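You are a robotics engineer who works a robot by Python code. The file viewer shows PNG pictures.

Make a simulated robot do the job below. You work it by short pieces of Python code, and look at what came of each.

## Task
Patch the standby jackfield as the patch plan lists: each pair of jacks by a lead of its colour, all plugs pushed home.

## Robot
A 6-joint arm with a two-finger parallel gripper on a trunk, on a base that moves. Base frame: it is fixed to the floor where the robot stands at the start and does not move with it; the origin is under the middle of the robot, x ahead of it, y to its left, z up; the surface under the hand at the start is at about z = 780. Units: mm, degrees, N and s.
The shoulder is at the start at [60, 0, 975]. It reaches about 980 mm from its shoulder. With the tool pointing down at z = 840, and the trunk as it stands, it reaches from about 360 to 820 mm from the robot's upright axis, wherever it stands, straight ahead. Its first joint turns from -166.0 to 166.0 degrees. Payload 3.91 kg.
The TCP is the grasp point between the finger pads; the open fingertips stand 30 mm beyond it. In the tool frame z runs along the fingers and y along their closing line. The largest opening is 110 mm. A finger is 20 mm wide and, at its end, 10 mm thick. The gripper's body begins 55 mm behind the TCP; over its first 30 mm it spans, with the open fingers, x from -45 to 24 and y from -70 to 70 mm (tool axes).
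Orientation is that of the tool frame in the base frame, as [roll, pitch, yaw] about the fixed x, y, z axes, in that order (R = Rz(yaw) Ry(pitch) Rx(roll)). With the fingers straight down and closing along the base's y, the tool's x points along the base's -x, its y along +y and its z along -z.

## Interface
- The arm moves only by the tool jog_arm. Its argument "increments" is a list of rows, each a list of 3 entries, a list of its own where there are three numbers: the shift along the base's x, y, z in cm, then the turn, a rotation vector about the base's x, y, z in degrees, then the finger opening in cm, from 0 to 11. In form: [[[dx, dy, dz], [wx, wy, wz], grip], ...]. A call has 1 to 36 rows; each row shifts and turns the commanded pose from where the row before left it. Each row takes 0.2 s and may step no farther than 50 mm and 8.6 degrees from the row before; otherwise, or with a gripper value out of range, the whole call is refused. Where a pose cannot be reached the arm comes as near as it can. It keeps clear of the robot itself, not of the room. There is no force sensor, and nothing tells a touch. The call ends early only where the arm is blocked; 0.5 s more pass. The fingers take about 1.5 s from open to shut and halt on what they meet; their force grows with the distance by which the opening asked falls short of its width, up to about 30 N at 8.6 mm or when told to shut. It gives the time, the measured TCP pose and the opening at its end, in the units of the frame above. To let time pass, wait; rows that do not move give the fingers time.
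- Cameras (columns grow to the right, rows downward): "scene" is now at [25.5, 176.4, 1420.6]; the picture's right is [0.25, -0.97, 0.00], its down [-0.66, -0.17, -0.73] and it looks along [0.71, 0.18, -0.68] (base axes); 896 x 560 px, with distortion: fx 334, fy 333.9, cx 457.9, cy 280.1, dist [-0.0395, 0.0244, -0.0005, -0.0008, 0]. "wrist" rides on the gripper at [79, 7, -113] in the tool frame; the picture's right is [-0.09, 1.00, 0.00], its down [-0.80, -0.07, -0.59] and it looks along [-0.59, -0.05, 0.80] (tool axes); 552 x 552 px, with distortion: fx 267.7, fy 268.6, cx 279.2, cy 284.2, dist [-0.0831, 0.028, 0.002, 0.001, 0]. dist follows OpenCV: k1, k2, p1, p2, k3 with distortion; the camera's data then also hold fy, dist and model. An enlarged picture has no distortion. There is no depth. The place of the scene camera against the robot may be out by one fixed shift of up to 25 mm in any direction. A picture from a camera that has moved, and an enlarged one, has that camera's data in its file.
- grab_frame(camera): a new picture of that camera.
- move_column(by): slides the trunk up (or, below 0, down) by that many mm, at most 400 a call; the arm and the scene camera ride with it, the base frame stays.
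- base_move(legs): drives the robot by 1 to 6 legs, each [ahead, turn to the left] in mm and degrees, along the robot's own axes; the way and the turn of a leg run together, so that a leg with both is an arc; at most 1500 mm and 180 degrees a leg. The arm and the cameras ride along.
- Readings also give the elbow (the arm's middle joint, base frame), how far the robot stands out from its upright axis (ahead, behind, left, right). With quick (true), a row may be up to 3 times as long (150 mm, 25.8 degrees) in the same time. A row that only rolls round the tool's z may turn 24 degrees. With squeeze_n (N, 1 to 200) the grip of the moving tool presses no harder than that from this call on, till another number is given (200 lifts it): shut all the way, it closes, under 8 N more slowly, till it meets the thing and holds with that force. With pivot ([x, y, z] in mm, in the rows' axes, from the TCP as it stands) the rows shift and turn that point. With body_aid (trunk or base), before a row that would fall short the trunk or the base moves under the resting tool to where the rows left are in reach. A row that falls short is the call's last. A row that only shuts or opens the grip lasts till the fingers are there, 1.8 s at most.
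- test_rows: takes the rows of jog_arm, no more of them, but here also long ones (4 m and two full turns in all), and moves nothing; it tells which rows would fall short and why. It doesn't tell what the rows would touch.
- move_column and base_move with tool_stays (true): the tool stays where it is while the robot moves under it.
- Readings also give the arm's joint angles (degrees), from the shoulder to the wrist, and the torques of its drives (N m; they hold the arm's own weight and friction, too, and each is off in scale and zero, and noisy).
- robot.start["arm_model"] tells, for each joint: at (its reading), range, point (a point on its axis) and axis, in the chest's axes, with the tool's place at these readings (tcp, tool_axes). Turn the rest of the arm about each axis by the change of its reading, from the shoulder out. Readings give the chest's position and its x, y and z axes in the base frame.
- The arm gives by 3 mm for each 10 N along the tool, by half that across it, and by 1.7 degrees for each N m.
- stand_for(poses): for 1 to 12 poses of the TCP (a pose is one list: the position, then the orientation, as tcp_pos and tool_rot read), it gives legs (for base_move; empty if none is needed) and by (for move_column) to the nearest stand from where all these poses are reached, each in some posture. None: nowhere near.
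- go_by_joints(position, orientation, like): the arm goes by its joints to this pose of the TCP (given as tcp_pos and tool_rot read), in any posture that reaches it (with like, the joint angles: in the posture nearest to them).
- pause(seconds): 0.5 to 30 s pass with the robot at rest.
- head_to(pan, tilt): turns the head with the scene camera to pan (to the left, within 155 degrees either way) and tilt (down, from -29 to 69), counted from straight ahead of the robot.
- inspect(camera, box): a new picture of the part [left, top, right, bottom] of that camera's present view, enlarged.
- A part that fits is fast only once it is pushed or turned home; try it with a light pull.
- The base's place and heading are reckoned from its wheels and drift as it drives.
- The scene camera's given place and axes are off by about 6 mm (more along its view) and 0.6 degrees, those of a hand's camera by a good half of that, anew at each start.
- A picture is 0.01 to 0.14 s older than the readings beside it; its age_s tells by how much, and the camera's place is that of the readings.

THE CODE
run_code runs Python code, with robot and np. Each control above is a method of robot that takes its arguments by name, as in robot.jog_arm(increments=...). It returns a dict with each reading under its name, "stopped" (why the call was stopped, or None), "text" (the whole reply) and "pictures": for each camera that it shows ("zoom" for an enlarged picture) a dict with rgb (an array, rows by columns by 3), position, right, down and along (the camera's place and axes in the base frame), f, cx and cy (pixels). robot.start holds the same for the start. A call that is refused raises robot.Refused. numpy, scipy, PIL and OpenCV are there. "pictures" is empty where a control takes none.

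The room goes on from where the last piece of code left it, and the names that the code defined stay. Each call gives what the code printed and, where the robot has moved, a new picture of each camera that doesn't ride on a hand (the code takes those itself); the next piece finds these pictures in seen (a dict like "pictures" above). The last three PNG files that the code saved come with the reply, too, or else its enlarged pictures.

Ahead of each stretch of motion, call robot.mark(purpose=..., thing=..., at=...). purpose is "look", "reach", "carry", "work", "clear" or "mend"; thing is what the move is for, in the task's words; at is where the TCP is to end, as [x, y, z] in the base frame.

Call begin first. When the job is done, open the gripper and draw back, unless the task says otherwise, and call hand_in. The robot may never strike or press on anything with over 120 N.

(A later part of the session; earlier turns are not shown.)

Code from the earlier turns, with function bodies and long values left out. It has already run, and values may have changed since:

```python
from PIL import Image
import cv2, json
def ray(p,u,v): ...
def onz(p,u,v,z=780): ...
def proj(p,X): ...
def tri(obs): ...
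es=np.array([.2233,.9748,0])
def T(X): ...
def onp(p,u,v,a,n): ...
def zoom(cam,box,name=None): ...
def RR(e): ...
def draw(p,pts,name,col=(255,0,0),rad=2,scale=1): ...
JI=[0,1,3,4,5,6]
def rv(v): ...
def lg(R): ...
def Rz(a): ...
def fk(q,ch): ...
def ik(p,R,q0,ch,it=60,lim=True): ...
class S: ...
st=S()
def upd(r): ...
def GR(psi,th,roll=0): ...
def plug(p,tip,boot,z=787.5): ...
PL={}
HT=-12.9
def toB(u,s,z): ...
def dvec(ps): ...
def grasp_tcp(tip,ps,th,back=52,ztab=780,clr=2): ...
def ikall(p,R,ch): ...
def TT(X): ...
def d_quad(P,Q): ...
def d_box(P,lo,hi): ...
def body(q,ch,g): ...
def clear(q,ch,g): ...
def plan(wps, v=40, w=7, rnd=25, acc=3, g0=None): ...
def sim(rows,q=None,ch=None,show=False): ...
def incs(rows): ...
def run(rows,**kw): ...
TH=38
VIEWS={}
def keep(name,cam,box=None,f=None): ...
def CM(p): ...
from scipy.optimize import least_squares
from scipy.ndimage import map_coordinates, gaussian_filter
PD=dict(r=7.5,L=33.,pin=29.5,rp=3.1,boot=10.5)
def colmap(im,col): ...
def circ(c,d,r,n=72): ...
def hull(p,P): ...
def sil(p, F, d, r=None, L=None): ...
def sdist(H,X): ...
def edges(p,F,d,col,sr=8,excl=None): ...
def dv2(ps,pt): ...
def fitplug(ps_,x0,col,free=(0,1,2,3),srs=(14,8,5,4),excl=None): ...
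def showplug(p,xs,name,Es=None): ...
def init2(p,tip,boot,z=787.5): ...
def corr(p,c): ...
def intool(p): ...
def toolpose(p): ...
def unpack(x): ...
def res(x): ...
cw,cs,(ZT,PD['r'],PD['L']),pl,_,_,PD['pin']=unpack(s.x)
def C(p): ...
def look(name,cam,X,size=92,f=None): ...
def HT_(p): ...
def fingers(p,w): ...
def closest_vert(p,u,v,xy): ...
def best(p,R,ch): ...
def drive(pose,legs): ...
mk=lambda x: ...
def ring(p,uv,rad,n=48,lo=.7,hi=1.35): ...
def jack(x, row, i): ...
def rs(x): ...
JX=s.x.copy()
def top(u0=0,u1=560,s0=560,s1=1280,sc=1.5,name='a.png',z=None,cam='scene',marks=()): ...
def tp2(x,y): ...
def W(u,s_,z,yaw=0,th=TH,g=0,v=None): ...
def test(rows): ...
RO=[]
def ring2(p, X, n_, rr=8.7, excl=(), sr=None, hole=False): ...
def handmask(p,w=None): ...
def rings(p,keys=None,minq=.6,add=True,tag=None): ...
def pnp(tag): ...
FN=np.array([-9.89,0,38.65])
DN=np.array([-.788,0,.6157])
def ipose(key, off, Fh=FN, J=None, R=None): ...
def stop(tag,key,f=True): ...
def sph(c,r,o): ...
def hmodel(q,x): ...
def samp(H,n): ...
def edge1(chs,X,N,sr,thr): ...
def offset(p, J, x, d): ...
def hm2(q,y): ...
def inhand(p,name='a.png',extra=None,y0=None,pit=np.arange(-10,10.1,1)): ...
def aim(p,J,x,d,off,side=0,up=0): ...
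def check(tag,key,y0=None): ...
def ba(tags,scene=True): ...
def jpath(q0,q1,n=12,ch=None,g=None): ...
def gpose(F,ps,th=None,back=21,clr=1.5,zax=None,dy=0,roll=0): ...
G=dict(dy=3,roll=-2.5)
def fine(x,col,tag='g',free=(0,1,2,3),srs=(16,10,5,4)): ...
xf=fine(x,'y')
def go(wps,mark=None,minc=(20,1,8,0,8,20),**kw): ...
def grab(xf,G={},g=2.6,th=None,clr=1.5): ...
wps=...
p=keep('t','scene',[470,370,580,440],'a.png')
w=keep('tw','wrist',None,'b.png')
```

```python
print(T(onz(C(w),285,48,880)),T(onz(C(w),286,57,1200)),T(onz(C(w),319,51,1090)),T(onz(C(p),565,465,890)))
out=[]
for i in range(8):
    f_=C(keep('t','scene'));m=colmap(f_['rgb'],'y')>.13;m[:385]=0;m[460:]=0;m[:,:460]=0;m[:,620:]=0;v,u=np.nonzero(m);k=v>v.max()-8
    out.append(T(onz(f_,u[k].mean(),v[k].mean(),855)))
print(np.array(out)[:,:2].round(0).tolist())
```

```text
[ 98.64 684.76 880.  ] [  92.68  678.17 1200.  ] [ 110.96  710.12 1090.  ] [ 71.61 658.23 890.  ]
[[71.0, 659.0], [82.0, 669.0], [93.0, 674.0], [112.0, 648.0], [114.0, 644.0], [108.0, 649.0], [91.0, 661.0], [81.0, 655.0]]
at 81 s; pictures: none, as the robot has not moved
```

```python
def inhand(p,name='a.png',extra=None,y0=None,pit=np.arange(-10,10.1,1),yaws=np.arange(-6,6.1,1.)):
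    q=HT_(p);chs=[gaussian_filter(p['rgb'][...,k].astype(float),1.) for k in range(3)]
    G=[np.gradient(gaussian_filter(c,1.5)) for c in chs]
    def pts(y,sr):
        x=hm2(q,y);Hb,Hp,d=hmodel(q,x);B=x[:3]-d*PD['L']
        X,N=samp(Hb,140);boot=hull(q,np.vstack([circ(B,d,4.5),circ(B-d*25,d,3.5)]));ok=(sdist(boot,X)>4)&(np.abs(N[:,1])>.45)
        X2,N2=samp(Hp,110);ok2=sdist(Hb,X2)>sr*.5+3
        return X[ok],N[ok],X2[ok2],N2[ok2]
    def score(y):
        a,na,b,nb=pts(y,4);o=0
        up=na[:,1]<0;tipm=nb[:,1]>.5;le=nb[:,0]<0
        for X,N in((a[up],na[up]),(a[~up],na[~up]),(b[tipm],nb[tipm]),(b[~tipm&le],nb[~tipm&le]),(b[~tipm&~le],nb[~tipm&~le])):
            if len(X):
                g=np.sqrt(sum((map_coordinates(gy,X.T[::-1],order=1)*N[:,1]+map_coordinates(gx,X.T[::-1],order=1)*N[:,0])**2 for gy,gx in G));o+=np.sqrt(np.minimum(g,12)).mean()
        return o
    if y0 is None:
        cand=[np.array([-.8,.1,h,t,w]) for t in pit for h in np.arange(-1.2,1.7,.7) for w in yaws];sc=np.array([score(c) for c in cand]);top_=[cand[i] for i in np.argsort(-sc)[:5]]
        y=max([c+[0,0,a,b,w] for c in top_ for a in(-.3,0,.3) for b in(-.4,0,.4) for w in(-.4,0,.4)],key=score)
    else: y=np.array(y0,float)
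    for sr in(6,4,3):
        a,na,b,nb=pts(y,sr);Eb=edge1(chs,a,na,sr,.6);Ep=edge1(chs,b,nb,sr,.6)
        def rs2(y):
            Hb,Hp,_=hmodel(q,hm2(q,y));r_=np.r_[sdist(Hb,Eb)/2.5,sdist(Hp,Ep)/2.5]
            return np.r_[np.sign(r_)*np.sqrt(np.log1p(r_**2*2)/2),(y-[-.8,.1,0,0,0])/[.7,.3,1.5,6,3.]]
        y=least_squares(rs2,y).x
    x=hm2(q,y);Hb,Hp,d=hmodel(q,x);im=p['rgb'].copy()
    for H in(Hb,Hp): cv2.polylines(im,[np.round(H*16).astype(np.int32)],True,(0,255,0),1,cv2.LINE_AA,4)
    for e in np.vstack([Eb,Ep]): cv2.circle(im,tuple(np.round(e).astype(int)),1,(255,0,255),-1)
    for H in extra or []: cv2.polylines(im,[np.round(H*16).astype(np.int32)],True,(0,255,255),1,cv2.LINE_AA,4)
    if name: Image.fromarray(im).save(name)
    st.y=y;return x,d,y
def hand_now(name='b.png',**kw):
    p=look('h','wrist',st.p+st.R@(FN+DN*10),92);xh,dh,y=inhand(p,name,**kw);print('hand',y);return xh,dh
def preins(key,xh,dh,off=42):
    R=GR(JX[3],TH);n=dvec(JX[3])
    for i in range(2): R=rv(np.cross(R@dh,n))@R
    return jack(JX,*key)-n*off-R@(xh[:3]+dh*PD['pin']),R
xh,dh=hand_now()
p_,R_=preins(('L',3),xh,dh)
wps=[W(153,634,1287,-25,8,0,16),W(150,705,1213,-20,13,0,24),W(160,800,1125,-12,23,0,28),W(200,878,1045,-5,33,0,28),(toB(275,899,955),R_,0,28),(p_+[0,0,18]-dvec(HT)*14,R_,0,24),(p_,R_,0,20)]
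r=go(wps,None,v=32,rnd=12)
if r: check('y1',('L',3));top(0,460,480,1100,name='c.png');
```

```text
hand [-0.54  0.01 -0.49  0.14 -2.74]
rows 27 ikerr 0.0 maxdq 5.2 min|j6| 25.8 clear [ 92.  77.  99.  54.  96. 347.] at [26 26 26 26 26 26] endq [-44.  31. 112. -75.  26. 109.]
every row is in reach ... 
t 88.0 tcp [771.4 780.9 863.9] err [-0.38  0.52 -0.25] [0.13, 0.22, -0.27] w 12.7 q [-43.9  31.2 111.5 -74.2  25.7 108.8] chz 975.1
pnp [-0.06 -1.73  1.91  0.13 -0.03  0.  ] 0.44 4 hand [-0.99  0.06 -0.    0.48 -2.68] tip off [-42.94   1.88  -1.33] dir [-0.21 -0.56]
at 88 s; pictures: scene, b.png, a.png, c.png
```

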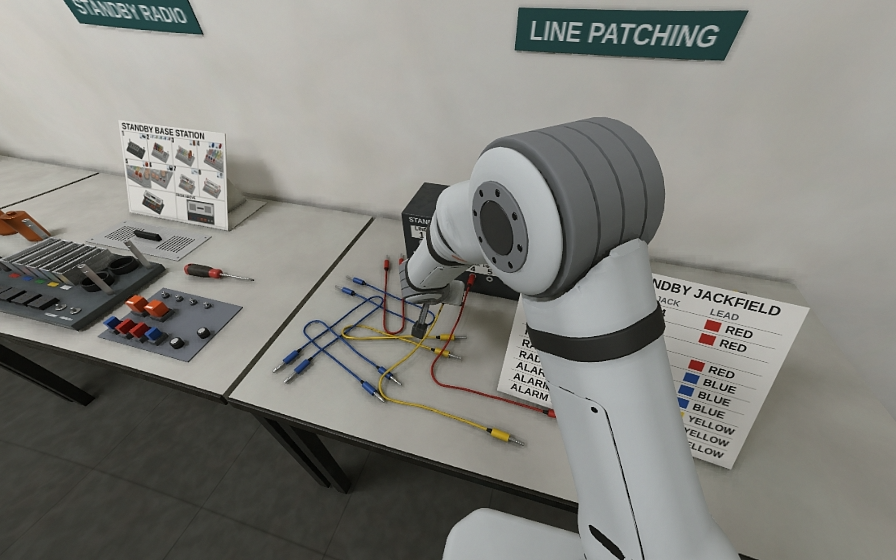

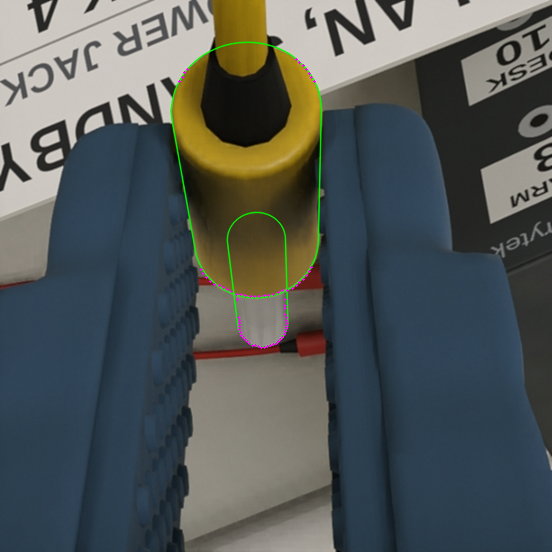

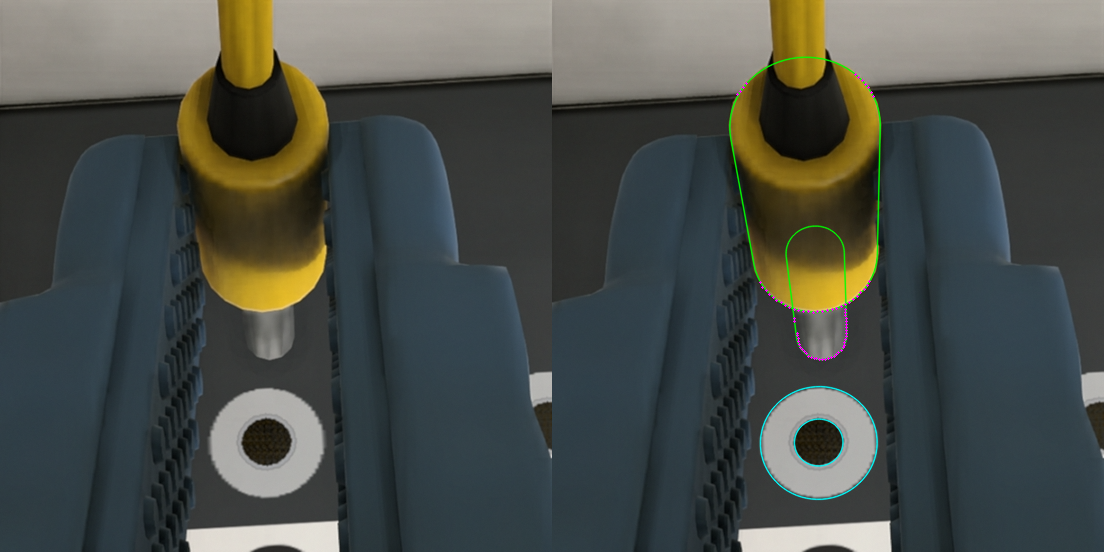

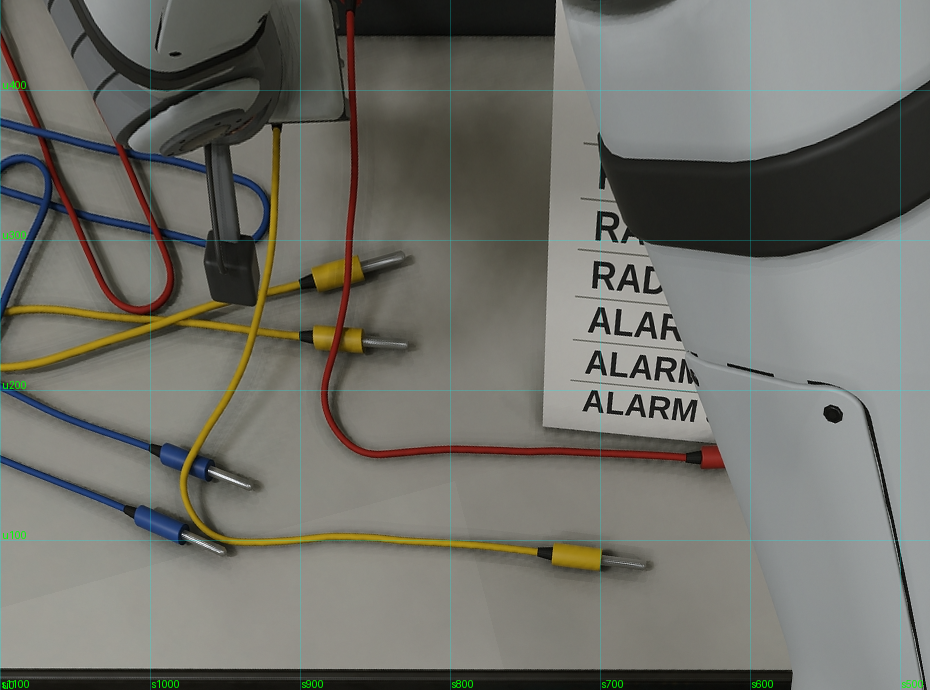

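```python
def gap(tag,key):
    # distance of the plug body from the panel, from its front rim against the ring
    ps=stop(tag,key,False);f,x,e,nr=pnp(tag);J=f(key);p=ps[0];q=C(p);n=dvec(JX[3])
    o=ring2(q,J,n,excl=[sil(q,J-n*.5,n,7.3)]) 
    chs=[gaussian_filter(p['rgb'][...,k].astype(float),1.) for k in range(3)];g=.5
    Xr,Nr=samp(hull(q,circ(J,n,8.7)),90);ok=Nr[:,1]>.6;Er=edge1(chs,Xr[ok],Nr[ok],6,.6)
    s0_=least_squares(lambda y:sdist(hull(q,circ(J+[0,0,y[0]],n,8.7)),Er),[0.],loss='cauchy');J=J+[0,0,s0_.x[0]]
    for sr in(9,5):
        X,N=samp(sil(q,J-n*g,n),140);ok=N[:,1]>.7;E=edge1(chs,X[ok],N[ok],sr,.6)
        g=least_squares(lambda y:sdist(sil(q,J-n*y[0],n),E),[g],loss='cauchy').x[0]
    st.ps=ps;return g,nr
def insert(key,what,depth=35.5):
    n=dvec(JX[3]);tag='i%s%d'%key
    robot.mark(purpose='work',thing='push %s home'%what,at=aim(*st.m,-29.5)[0].tolist())
    p2,R2=aim(*st.m,3.5);p1=aim(*st.m,18)[0];run(plan([(p1,R2,0),(p2,R2,0)],v=14,w=3,rnd=4))
    o=check(tag+'a%d'%len(RO),key,y0=st.y)
    if np.hypot(*o[0][1:])>1.8 or abs(o[0][0]+3.5)>3: print('not pushed');return False
    return push(key,depth)
def push(key,depth=35.5):
    n=dvec(JX[3]);tq0=np.array(st.r['joint torques']);tag='p%s%d'%key+str(len(RO))
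    p1,R2=aim(*st.m,-2);p2=aim(*st.m,-26)[0];p3=aim(*st.m,-depth,up=-1)[0]
    rows=plan([(p1,R2,0,5),(p2,R2,0),(p3,R2,0,5)],v=8,acc=1.5,rnd=1)
    r=robot.jog_arm(increments=incs(rows));upd(r);st.cp,st.cR,st.g=rows[-1]
    dt=(np.array(r['joint torques'])-tq0)[JI];pp,Rr,ps,ax=fk(st.q,st.ch);Jv=np.cross(ax,pp+Rr@FN-ps)/1000
    Fe=np.linalg.lstsq(Jv[[0,2,3,4]]*np.array([1,.5,2,2])[:,None],dt[[0,2,3,4]]*[1,.5,2,2],rcond=None)[0]
    g,nr=gap(tag,key);tp,tR=toolpose(st.ps[0]);st.lag=(st.cp-tp)@n
    print('stopped',r['stopped'],'lag',round(st.lag,1),'F',(Fe@n).round(1),(Fe@dvec(JX[3]+90)).round(1),Fe[2].round(1),'gap',round(g,2),nr,'w',st.w)
    Image.fromarray(np.hstack([np.array(Image.open('a.png'))[:,552:],st.ps[0]['rgb']])).save('a.png');return True
insert(('L',3),'yellow plug in DESK 3')
```

```text
t 89.5 tcp [808.6 769.1 864.9] err [-0.88 -0.34  0.02] [0.24, 0.26, -0.52] w 12.7 q [-40.7  33.7 106.6 -71.6  24.5 103. ] chz 975.0
pnp [-0.03 -2.34  2.48  0.16 -0.04  0.22] 0.08 3 hand [-1.15  0.05 -0.01  0.38 -2.58] tip off [-4.08 -0.62  0.62] dir [-0.05  0.04]
stopped None lag 10.1 F 30.0 2.7 -15.9 gap 0.47 4 w 12.6
at 91 s; pictures: scene, a.png
```

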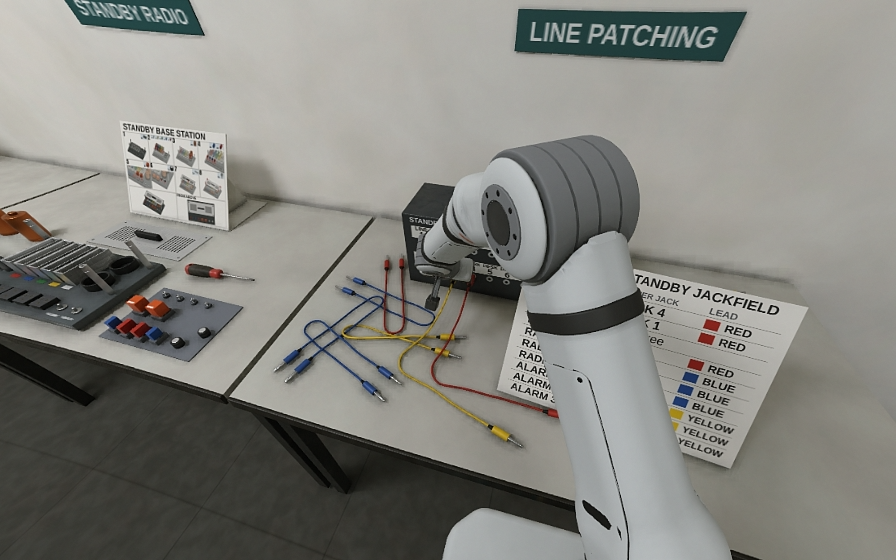

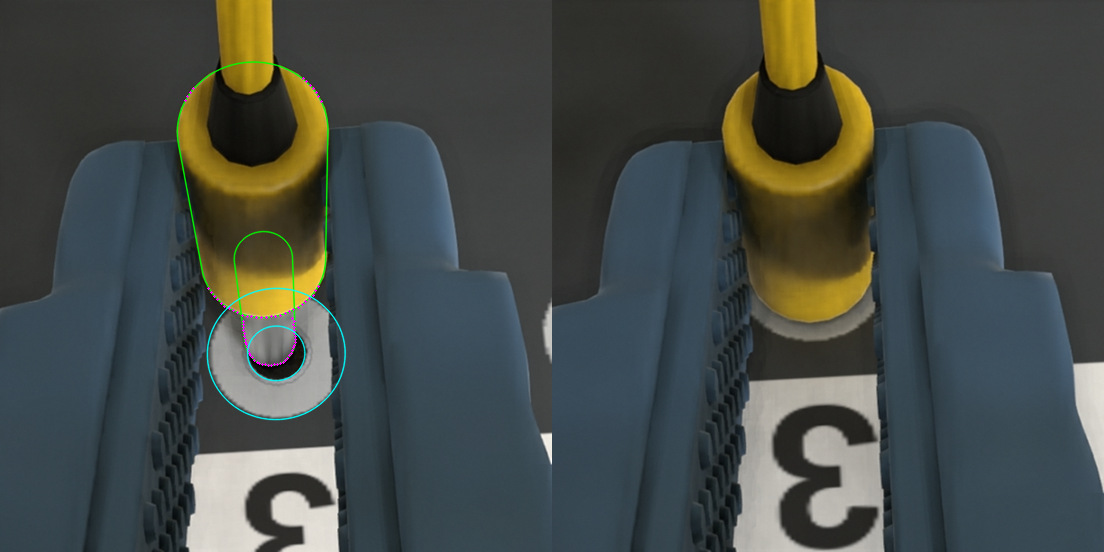

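```python
tw=C(VIEWS['tw']);s5=C(VIEWS['s5'])
cs_={'tl':((761/2,388/2),(532,246)),'tr':((336/2,555/2),(809,307)),'bl':((655/2,142/2),(498,390.5)),'br':((317/2,323/2),(732,468))}
CC={}
for k,(a,b) in cs_.items():
    X,e=tri([(tw,a[0]-.25,a[1]-.25),(s5,*b)]);CC[k]=X;print(k,T(X),np.round(e,1))
print('table corner',T(onz(tw,40,186.5,ZT)),T(onz(tw,149,278,ZT)),'red loop',T(onz(tw,211,271,ZT)))
w1=C(VIEWS['w1']);print('plate',T(onz(w1,204,177,ZT+2)),T(onz(w1,83,274,ZT+2)),'gussets',T(onz(w1,171,213,ZT+3)),T(onz(w1,102,266,ZT+3)),T(onz(w1,265,252,ZT+3)))
w6=C(VIEWS['w6']);print(T(onz(w6,156,147,ZT+2)))
```

```text
tl [ 316.59  723.14 1054.49] [0. 0.]
tr [ 272.23  318.62 1058.95] [1.7 1.7]
bl [172.83 737.83 790.69] [2.6 2.6]
br [126.49 331.73 807.49] [3.3 3.3]
table corner [  6.57   9.05 781.77] [381.91   1.97 781.77] red loop [467.5  202.79 781.77]
plate [313.55 302.71 783.77] [357.5  709.25 783.77] gussets [311.87 386.29 784.77] [337.8  635.88 784.77] [137.06 411.04 784.77]
[361.23 721.75 783.77]
at 91 s; pictures: none, as the robot has not moved
```

```python
def release(what,nxt=None,g=2.6):
    n=dvec(JX[3]);b=float(np.clip(st.lag-1.5,3,8))
    robot.mark(purpose='clear',thing=what,at=(st.cp-n*40+[0,0,40]).tolist())
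    pb_=st.cp-n*b+[0,0,.7]
    rows=[((st.cp+pb_)/2,st.cR,0),(pb_,st.cR,0),(pb_,st.cR,g)]
    r=robot.jog_arm(increments=incs(rows));upd(r);st.cp,st.cR,st.g=rows[-1]
def cardR(yaw,lean):
    # yaw: direction (table frame) in which the card's top leans; tool x along the top edge to the left
    b=dvec(HT+yaw);z=-b*np.sin(np.radians(lean))-np.array([0,0,np.cos(np.radians(lean))]);x=dvec(HT+yaw+90);return np.stack([x,np.cross(z,x),z],1)
release('yellow plug in DESK 3');print(gap('g3',('L',3)));Image.fromarray(st.ps[0]['rgb']).save('b.png')
n=dvec(JX[3]);cyaw=-5.5;TOPM=toB(298,517,1053);Rc=cardR(cyaw,28)
hov=TOPM+np.array([0,0,55])+dvec(HT+cyaw)*14
wps=[(st.cp+[0,0,22]-n*12,st.cR,2.6,18),W(350,900,950,0,32,3,30),W(310,870,1090,-25,15,4),(toB(305,720,1150),cardR(25,5),4.5),(hov+[0,0,20]+es*40,cardR(cyaw,14),5),(hov,cardR(cyaw,20),5,20)]
r=go(wps,('reach','patch plan card, to stand it aside',TOPM+Rc[:,2]*38),v=40,w=7.5,rnd=18)
if r: keep('c1','wrist',None,'a.png')
```

```text
(np.float64(-0.08308027038762084), 3)
rows 22 ikerr 0.0 maxdq 9.2 min|j6| 24.1 clear [ 32.  11.  34.  64. 105. 261.] at [21  0  0  0  0 21] endq [ 5. 18. 85.  1. 97. 92.]
every row is in reach ... 
t 97.7 tcp [ 667.6  410.3 1107.3] err [ 0.38 -0.71 -0.7 ] [0.1, 0.28, -0.2] w 49.4 q [ 5.1 17.7 84.9  0.7 97.6 91.9] chz 974.6
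at 98 s; pictures: scene, b.png, a.png
```

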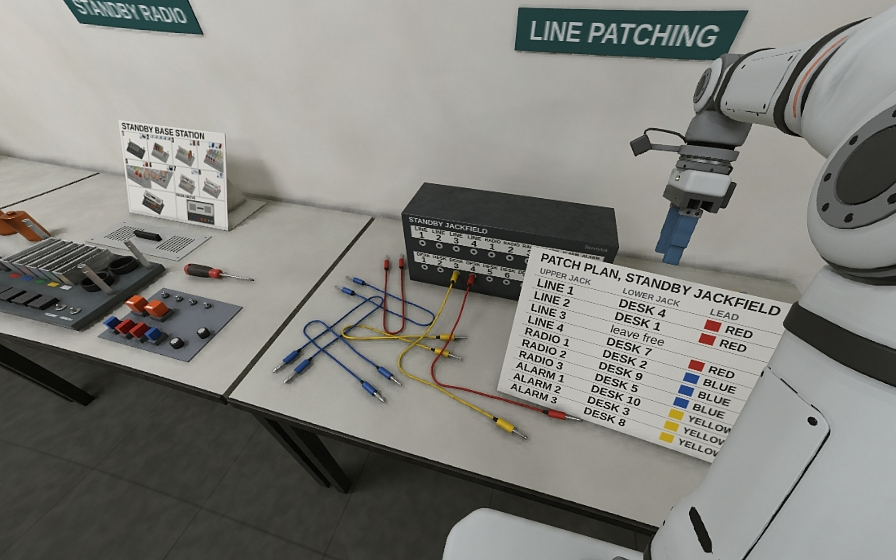

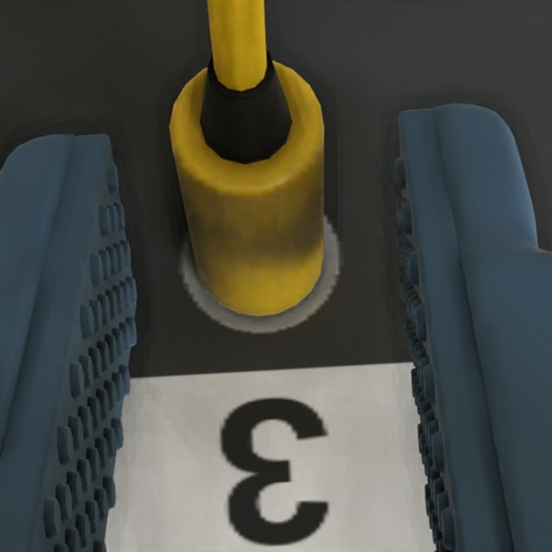

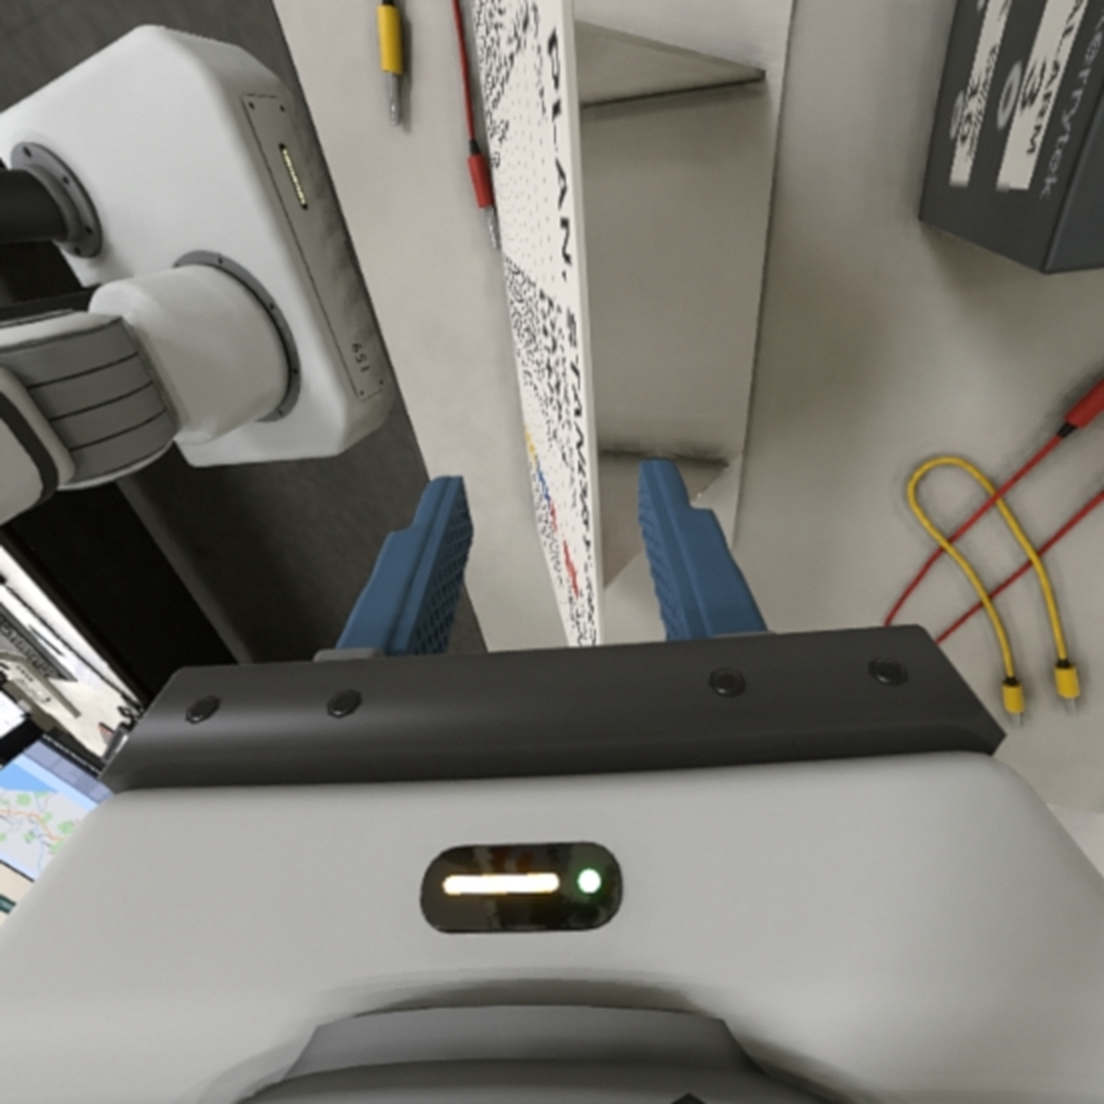

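```python
c1=C(VIEWS['c1']);hp=lambda u,v:((u+.5)/2-.5,(v+.5)/2-.5)
def plane(p,a,b):
    o,d1=ray(p,*a);_,d2=ray(p,*b);n=np.cross(d1,d2);return o,n/np.linalg.norm(n)
o,nn=plane(c1,hp(559,0),hp(597,640))
TL=onp(s5,532,246,o,nn);TR=onp(s5,809,307,o,nn);print(T(TL),T(TR))
B1=onz(c1,*hp(473,0),ZT+1);B2=onz(c1,*hp(566,640),ZT+1);print(T(B1),T(B2),T(onz(c1,*hp(510,300),ZT+1)))
e_=(B1-B2)/np.linalg.norm(B1-B2);cy=np.degrees(np.arctan2(e_[1],e_[0]))-90-HT;b_=dvec(HT+cy);M=(TL+TR)/2
lean=np.degrees(np.arctan2((M-B1)@b_,M[2]-B1[2]));print(cy,lean,T(M),np.linalg.norm(TL-TR),np.degrees(np.arctan2(*(TL-TR)[[1,0]]))-90-HT)
print('thick',np.linalg.norm(onz(c1,*hp(559,0),M[2])-onz(c1,*hp(572,0),M[2])),'plate back',T(onz(c1,*hp(795,0),ZT+3)),T(onz(c1,*hp(737,520),ZT+3)),'gussets',T(onz(c1,*hp(765,74),ZT+3)),T(onz(c1,*hp(728,463),ZT+3)))
print('jf',T(onz(c1,*hp(919,216),ZT)),T(onz(c1,*hp(1046,272),997)))
```

```text
[ 323.86  723.08 1049.05] [ 281.39  308.51 1052.31]
[171.36 715.62 782.77] [131.88 161.74 782.77] [152.88 536.43 782.77]
-4.07936891384262 28.44593922068391 [ 302.62  515.79 1050.68] 416.72733700546786 -5.851082568647987
thick 3.1393711330011276 plate back [361.33 665.18 784.77] [328.09 334.78 784.77] gussets [347.01 638.01 784.77] [320.96 389.51 784.77]
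jf [437.07 552.17 781.77] [437.08 550.41 997.  ]
at 98 s; pictures: none, as the robot has not moved
```

```python
cyaw=-5.0;Rc=cardR(cyaw,28.4);TOPM=M+dvec(HT+cyaw)*1.5;CG=TOPM+Rc[:,2]*38
rows=plan([(TOPM-Rc[:,2]*22,cardR(cyaw,27),4.6),(CG,Rc,3)],v=22,rnd=8);sim(rows)
if test(rows):
    r=run(rows);tq_free=np.array(r['joint torques']);r=run([(st.cp,st.cR,0.0)]);print(tq_free,r['joint torques'])
    s_before=keep('cb','scene');keep('c2','wrist',None,'a.png')
    robot.mark(purpose='carry',thing='patch plan card to the right end of the table',at=toB(234,150,1018).tolist())
    r=run(plan([(st.cp+[0,0,8]+dvec(HT)*2,st.cR,0)],v=5));print(np.array(r['joint torques'])-tq_free)
    keep('ca','scene',[470,330,700,470],'b.png')
```

```text
rows 7 ikerr 0.0 maxdq [0.16 2.03 3.46 0.06 2.6  0.25] lim [158.9   96.06  51.12 163.3   16.48  80.1 ] min|j6| 91.1
  end q [ 4.94 21.37 95.88  0.64 91.13 91.18]  clear card,jf_f,jf_b,tab_f,tab_b,wall [ 15.35 105.79  70.27 198.99 216.52 238.97]
every row is in reach ... 
t 99.9 tcp [ 642.9  418.1 1018.6] err [ 0.54 -0.17  1.35] [0.28, 0.22, -0.2] w 30.5 q [ 5.2 21.4 95.7  0.8 91.4 91.1] chz 974.6
t 100.8 tcp [ 643.   418.2 1018.7] err [ 0.64 -0.07  1.45] [0.34, 1.05, -0.4] w 2.7 q [ 5.2 21.9 95.3  0.8 92.3 91.3] chz 974.7
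[ -1.03 -24.89   0.42  -6.73  -0.08   0.63  -0.01] [-0.62, -24.87, 0.34, -7.29, -0.08, -0.08, -0.16]
t 101.9 tcp [ 643.8  417.6 1024.8] err [-0.51 -0.22 -0.45] [0.19, -0.06, -0.1] w 2.7 q [ 5.2 21.2 95.   0.8 92.2 91. ] chz 974.6
[-0.25 -1.79 -0.01 -0.87 -0.05  0.56  0.  ]
at 102 s; pictures: scene, a.png, b.png
```

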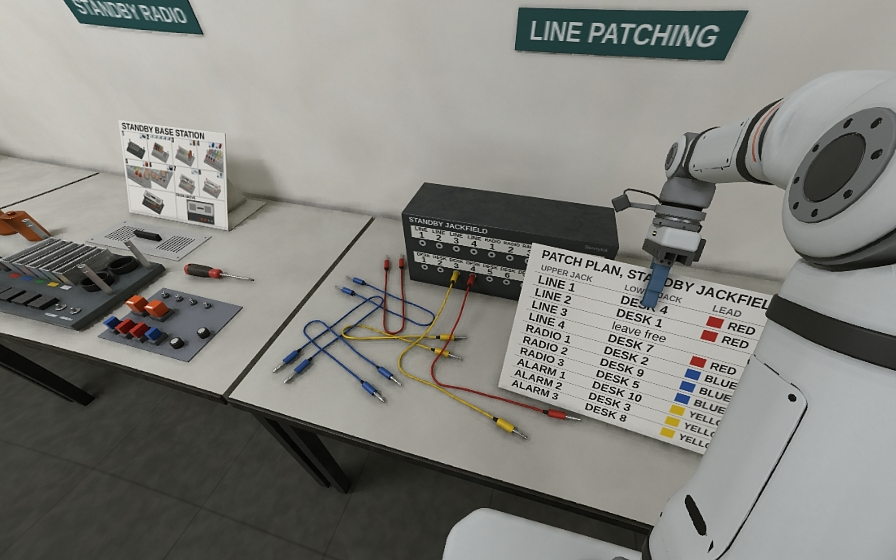

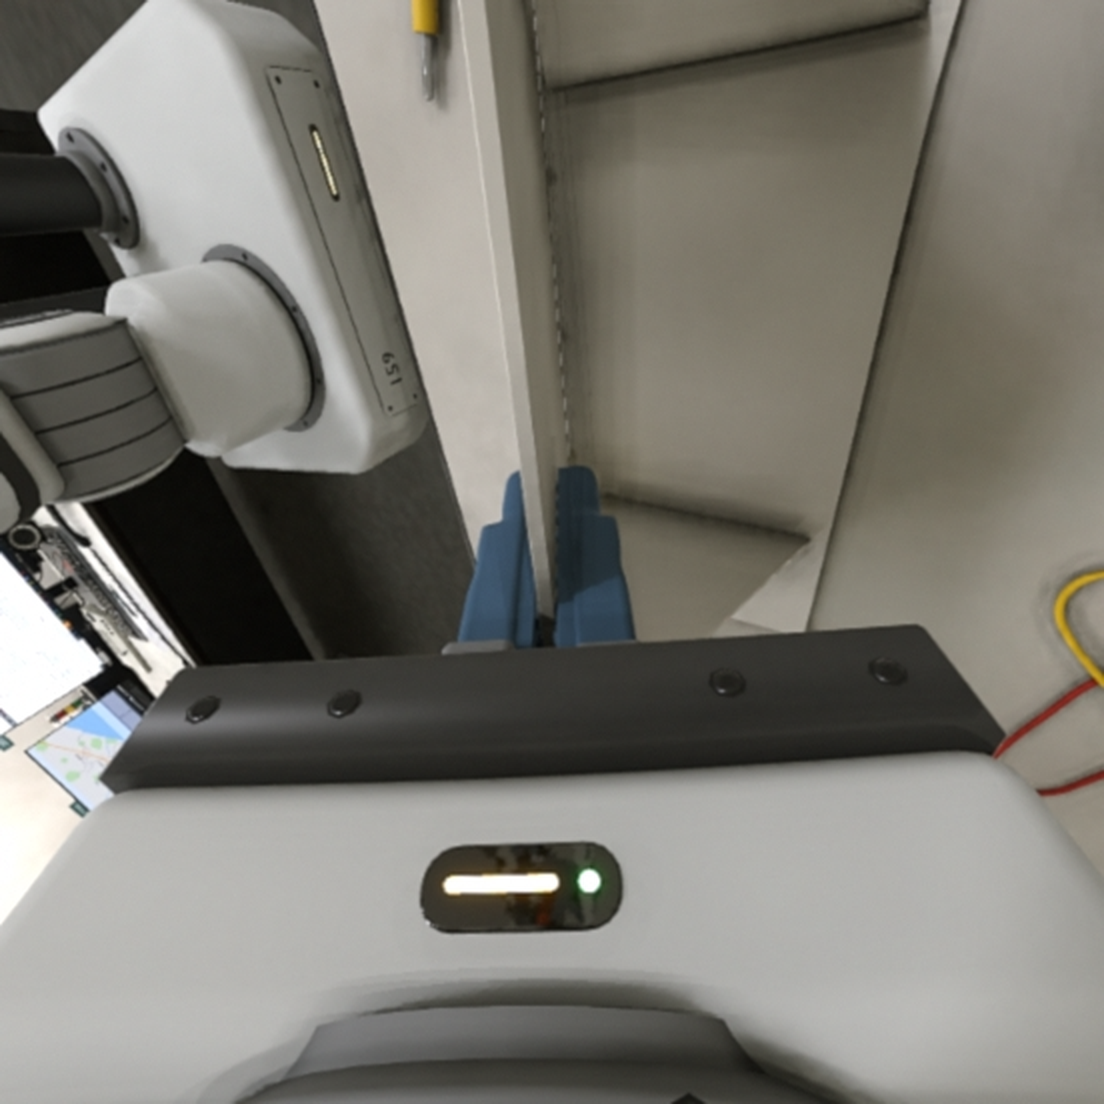

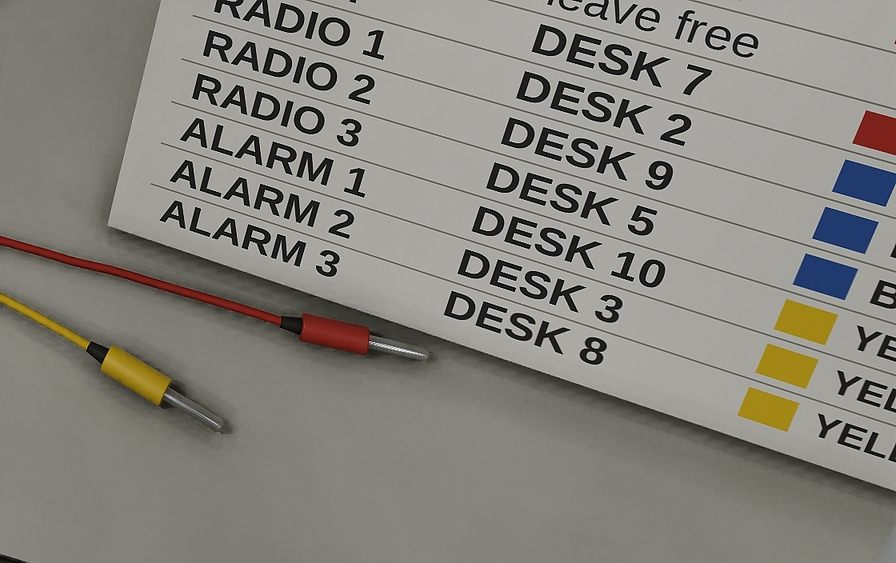

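```python
b_=dvec(HT+cyaw);e_=dvec(HT+cyaw+90);bot=TOPM-b_*146;bot[2]=ZT
CP=np.array([bot-e_*210,bot+e_*210,TOPM+e_*210,TOPM-e_*210,bot-e_*210+b_*190,bot+e_*210+b_*190]);CPt=(CP-CG)@Rc
CARDHOME=(CG.copy(),Rc.copy(),cyaw);zc=CG[2]
Rp=cardR(90,28.4);PP=toB(232,146,zc)
wps=[(CG+[0,0,26]+dvec(HT)*4,Rc,0,14),(toB(283,400,zc+30),cardR(0,28.4),0,26),(toB(262,265,zc+30),cardR(35,28.4),0,26),(toB(236,165,zc+28),cardR(82,28.4),0,24),(PP+[0,0,16],Rp,0,14),(PP+[0,0,1.0],Rp,0,6)]
rows=plan(wps,v=30,w=6,rnd=12,acc=4)
for p_,R_,g in rows[::3]+rows[-1:]:
    c=TT(p_+CPt@R_.T);print(T(p_).round(0),c[[0,1,4,5],:2].round(0).tolist(),round(c[:,2].min()))
sim(rows);test(rows)
```

```text
[ 289.  516. 1030.] [[143.0, 318.0], [179.0, 737.0], [332.0, 302.0], [369.0, 720.0]] 795
[ 288.  475. 1045.] [[148.0, 272.0], [171.0, 692.0], [338.0, 262.0], [361.0, 681.0]] 809
[ 283.  400. 1047.] [[158.0, 187.0], [151.0, 607.0], [348.0, 191.0], [341.0, 611.0]] 812
[ 274.  340. 1047.] [[207.0, 103.0], [94.0, 507.0], [390.0, 154.0], [277.0, 559.0]] 812
[ 264.  281. 1047.] [[263.0, 35.0], [47.0, 395.0], [426.0, 133.0], [209.0, 493.0]] 812
[ 256.  243. 1047.] [[316.0, 4.0], [17.0, 299.0], [449.0, 140.0], [150.0, 435.0]] 811
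[ 248.  213. 1046.] [[365.0, -4.0], [3.0, 209.0], [461.0, 160.0], [99.0, 373.0]] 811
[ 241.  183. 1046.] [[406.0, 1.0], [3.0, 119.0], [460.0, 183.0], [56.0, 301.0]] 810
[ 235.  159. 1041.] [[432.0, 12.0], [14.0, 51.0], [450.0, 201.0], [31.0, 240.0]] 806
[ 232.  147. 1027.] [[441.0, 17.0], [21.0, 22.0], [443.0, 207.0], [23.0, 212.0]] 791
[ 232.  146. 1018.] [[442.0, 18.0], [22.0, 18.0], [442.0, 208.0], [22.0, 208.0]] 783
rows 30 ikerr 0.0 maxdq [2.53 0.75 1.13 2.78 3.13 5.77] lim [124.16  95.97  42.01 132.21  19.56  80.9 ] min|j6| 45.8
  end q [ 39.84  15.06 104.99 -31.23  45.79 -19.27]  clear card,jf_f,jf_b,tab_f,tab_b,wall [  7.61 128.77  75.96 207.11 216.98 256.5 ]
every row is in reach ...
at 102 s; pictures: scene
```

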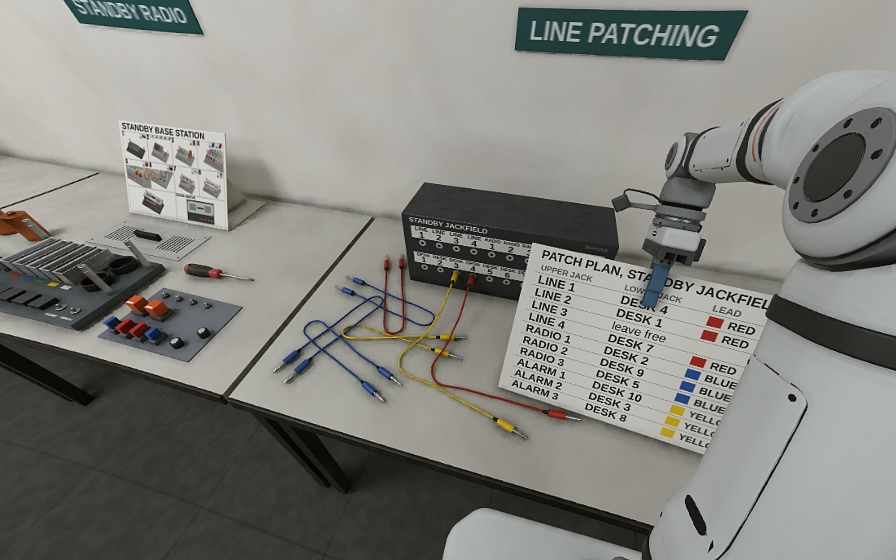

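```python
r=run(rows);print(r['joint torques']);keep('c3','wrist',None,'a.png');
```

```text
t 108.3 tcp [ 507.1   69.2 1020.2] err [0.34 0.68 1.95] [-0.41, -0.01, -0.4] w 2.7 q [ 39.8  15.1 104.9 -31.8  46.  -18.5] chz 974.7
[-0.53, -23.7, 0.34, -7.75, -0.42, 0.13, -0.18]
at 108 s; pictures: scene, a.png
```

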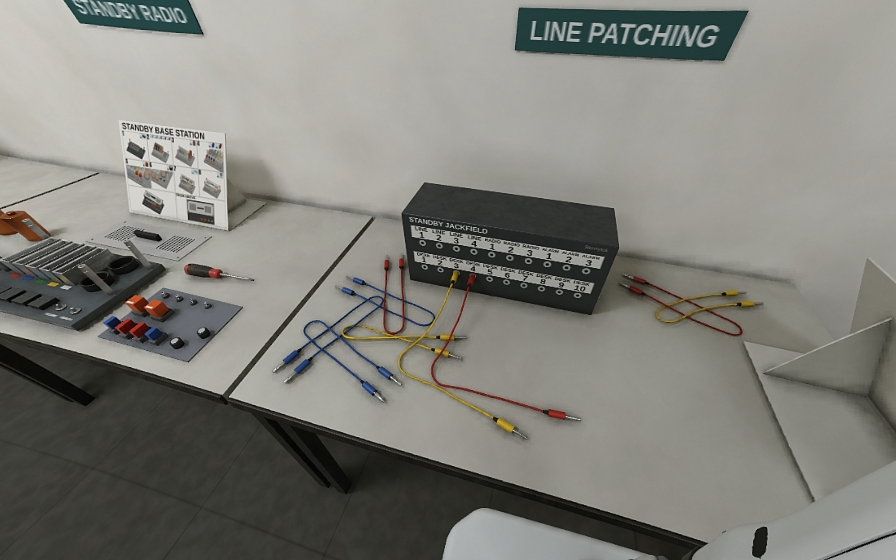

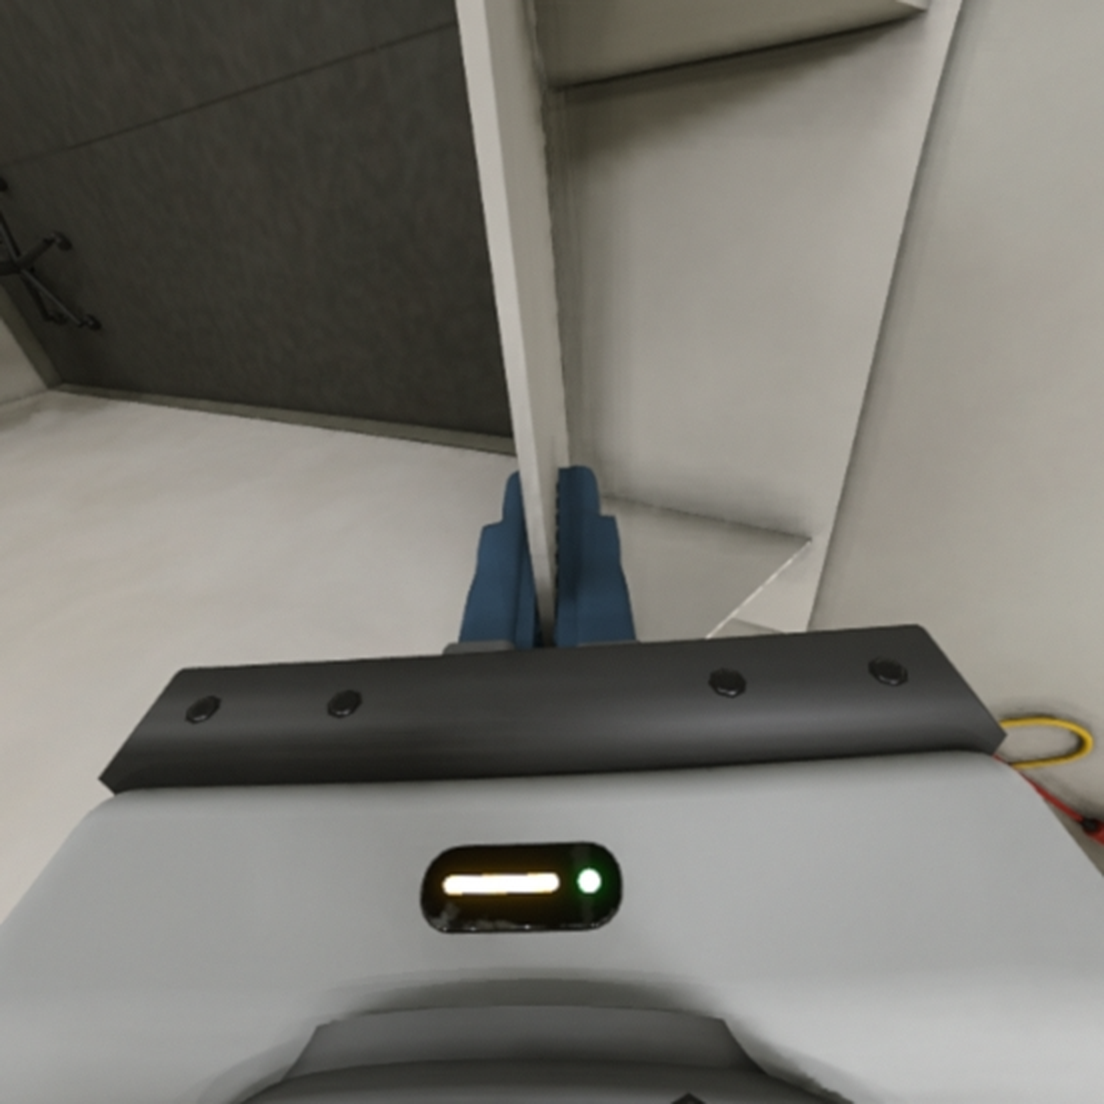

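```python
CARDPARK=(PP.copy(),Rp.copy())
CARD=TT(PP+CPt[:4]@Rp.T);print(CARD)
top(0,560,540,1280,name='a.png');top(380,720,60,600,sc=2,name='b.png');keep('far','scene',[610,262,775,345],'c.png');
```

```text
[[ 442.04   18.09  781.77]
 [  22.02   18.07  781.77]
 [  22.01  164.08 1050.68]
 [ 442.03  164.1  1050.68]]
at 108 s; pictures: a.png, b.png, c.png
```

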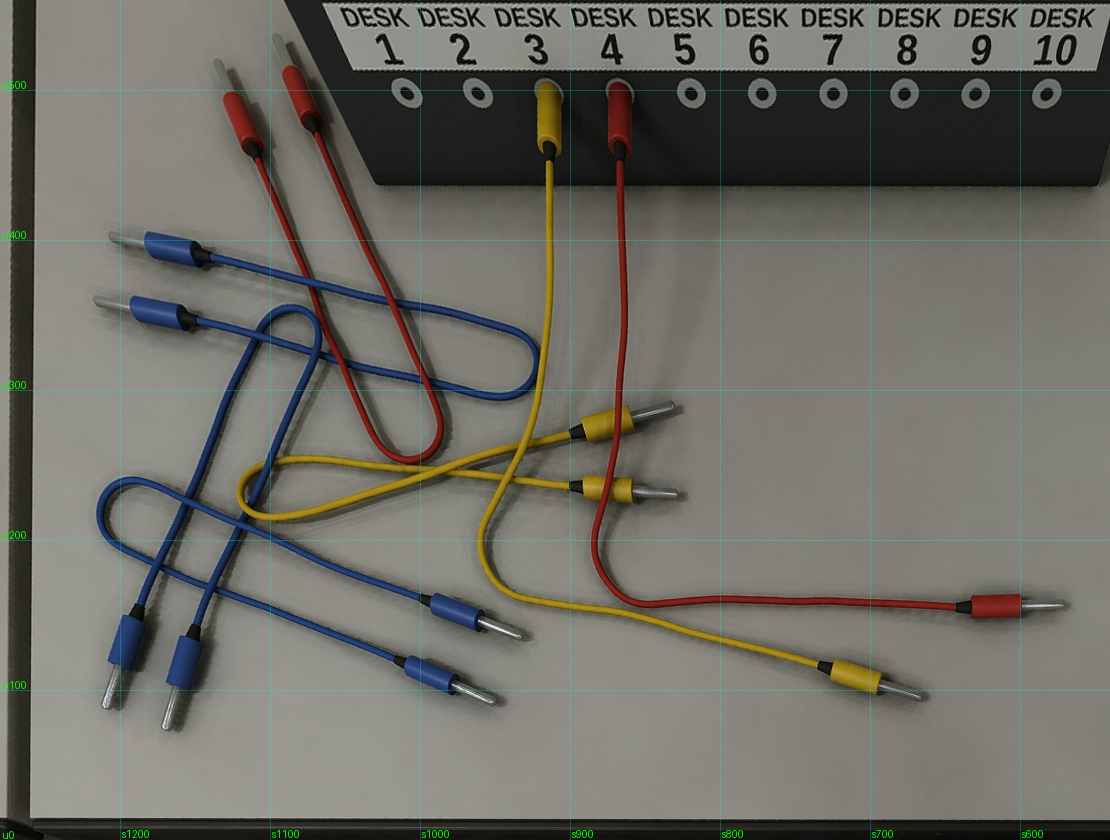

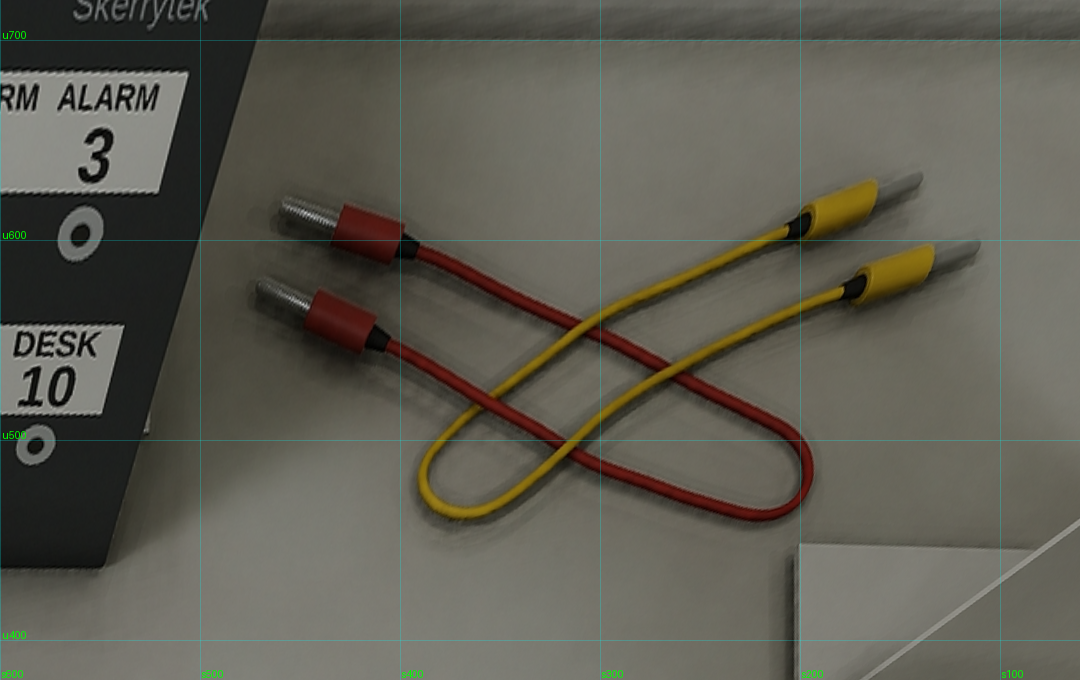

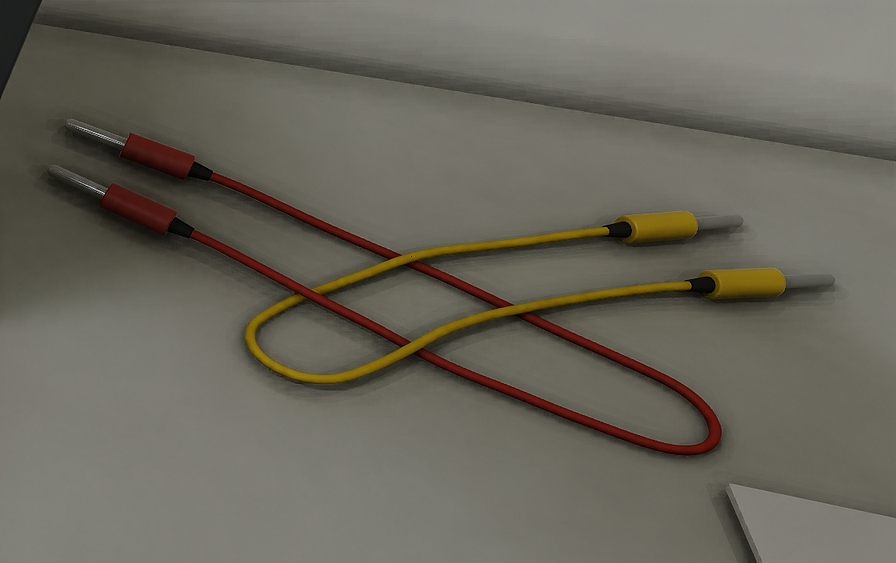

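```python
def scan(k,col,tip,boot,f=None,z=None):
    # tip, boot: rough (u,s) from the top view
    z=z or ZT+PD['r'];a=toB(*tip,z);b=toB(*boot,z);d=(a-b)/np.linalg.norm(a-b);x=np.r_[(a+b)/2+d*6,np.degrees(np.arctan2(d[1],d[0])),0]
    p=C(look('t','scene',x[:3],56));y,E,m=fitplug([p],x,col,free=(0,1,3),srs=(16,9,5,4));PL[k]=y
    print(k,T(y[:3]).round(1),round(y[3]-HT,1),'m',round(m,2),len(E[0]))
    if f: showplug(p,[y],f,E)
    return y
for k,c,t,b in[('b6','b',(403,1206),(389,1139)),('b5','b',(360,1215),(347,1147)),('r5','r',(520,1134),(456,1108)),('b4','b',(134,931),(160,999)),('b3','b',(91,950),(120,1017)),('b2','b',(74,1169),(142,1149)),('rL4','r',(156,570),(156,643)),('r4','r',(577,471),(547,405)),('r3','r',(616,459),(595,391)),('y4','y',(596,111),(572,179)),('y3','y',(630,140),(603,207))]: scan(k,c,t,b)
x=PL['b6']
for th,dy,ro in((38,0,0),(38,0,3),(38,0,-3),(38,-4,0),(32,0,0),(44,0,0)):
    gp,gR=gpose(x[:3],x[3],th,dy=dy,roll=ro);q=best(gp,gR,st.ch);print(th,dy,ro,q.round(0),clear(q,st.ch,2.6).round(0))
```

```text
b6 [ 393.3 1176.   788.5] 78.3 m 0.3 101
b5 [ 351.  1185.4  788.5] 78.9 m 0.18 101
r5 [ 487.4 1121.3  788.5] 22.6 m 0.13 98
b4 [144.4 958.9 788.5] -110.7 m 0.18 106
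b3 [102.1 976.3 788.5] -113.5 m 0.21 106
b2 [ 101.1 1158.4  788.5] 163.3 m 0.23 108
rL4 [154.3 601.  788.5] -88.2 m 0.38 104
r4 [561.3 446.3 788.5] 65.0 m 0.18 104
r3 [602.8 432.4 788.5] 71.7 m 0.3 108
y4 [582.7 143.1 788.5] -71.7 m 0.27 103
y3 [614.9 171.1 788.5] -68.6 m 0.21 102
38 0 0 [-42.  60.  63.  42.  32. -66.] [375.  88.  12.   3.  45. 249.]
38 0 3 [-42.  61.  61.  43.  35. -65.] [375.  87.   2.   3.  46. 244.]
38 0 -3 [-43.  59.  65.  41.  28. -67.] [375.  89.  16.   3.  46. 254.]
38 -4 0 [-43.  59.  65.  41.  28. -62.] [376.  87.  13.   3.  45. 251.]
32 0 0 [-43.  62.  57.  29.  38. -53.] [377.  92.   8.   3.  61. 247.]
44 0 0 [-41.  59.  68.  60.  28. -84.] [374.  84.   5.   3.  29. 251.]
at 108 s; pictures: 222_zoom.png, 224_zoom.png, 226_zoom.png
```

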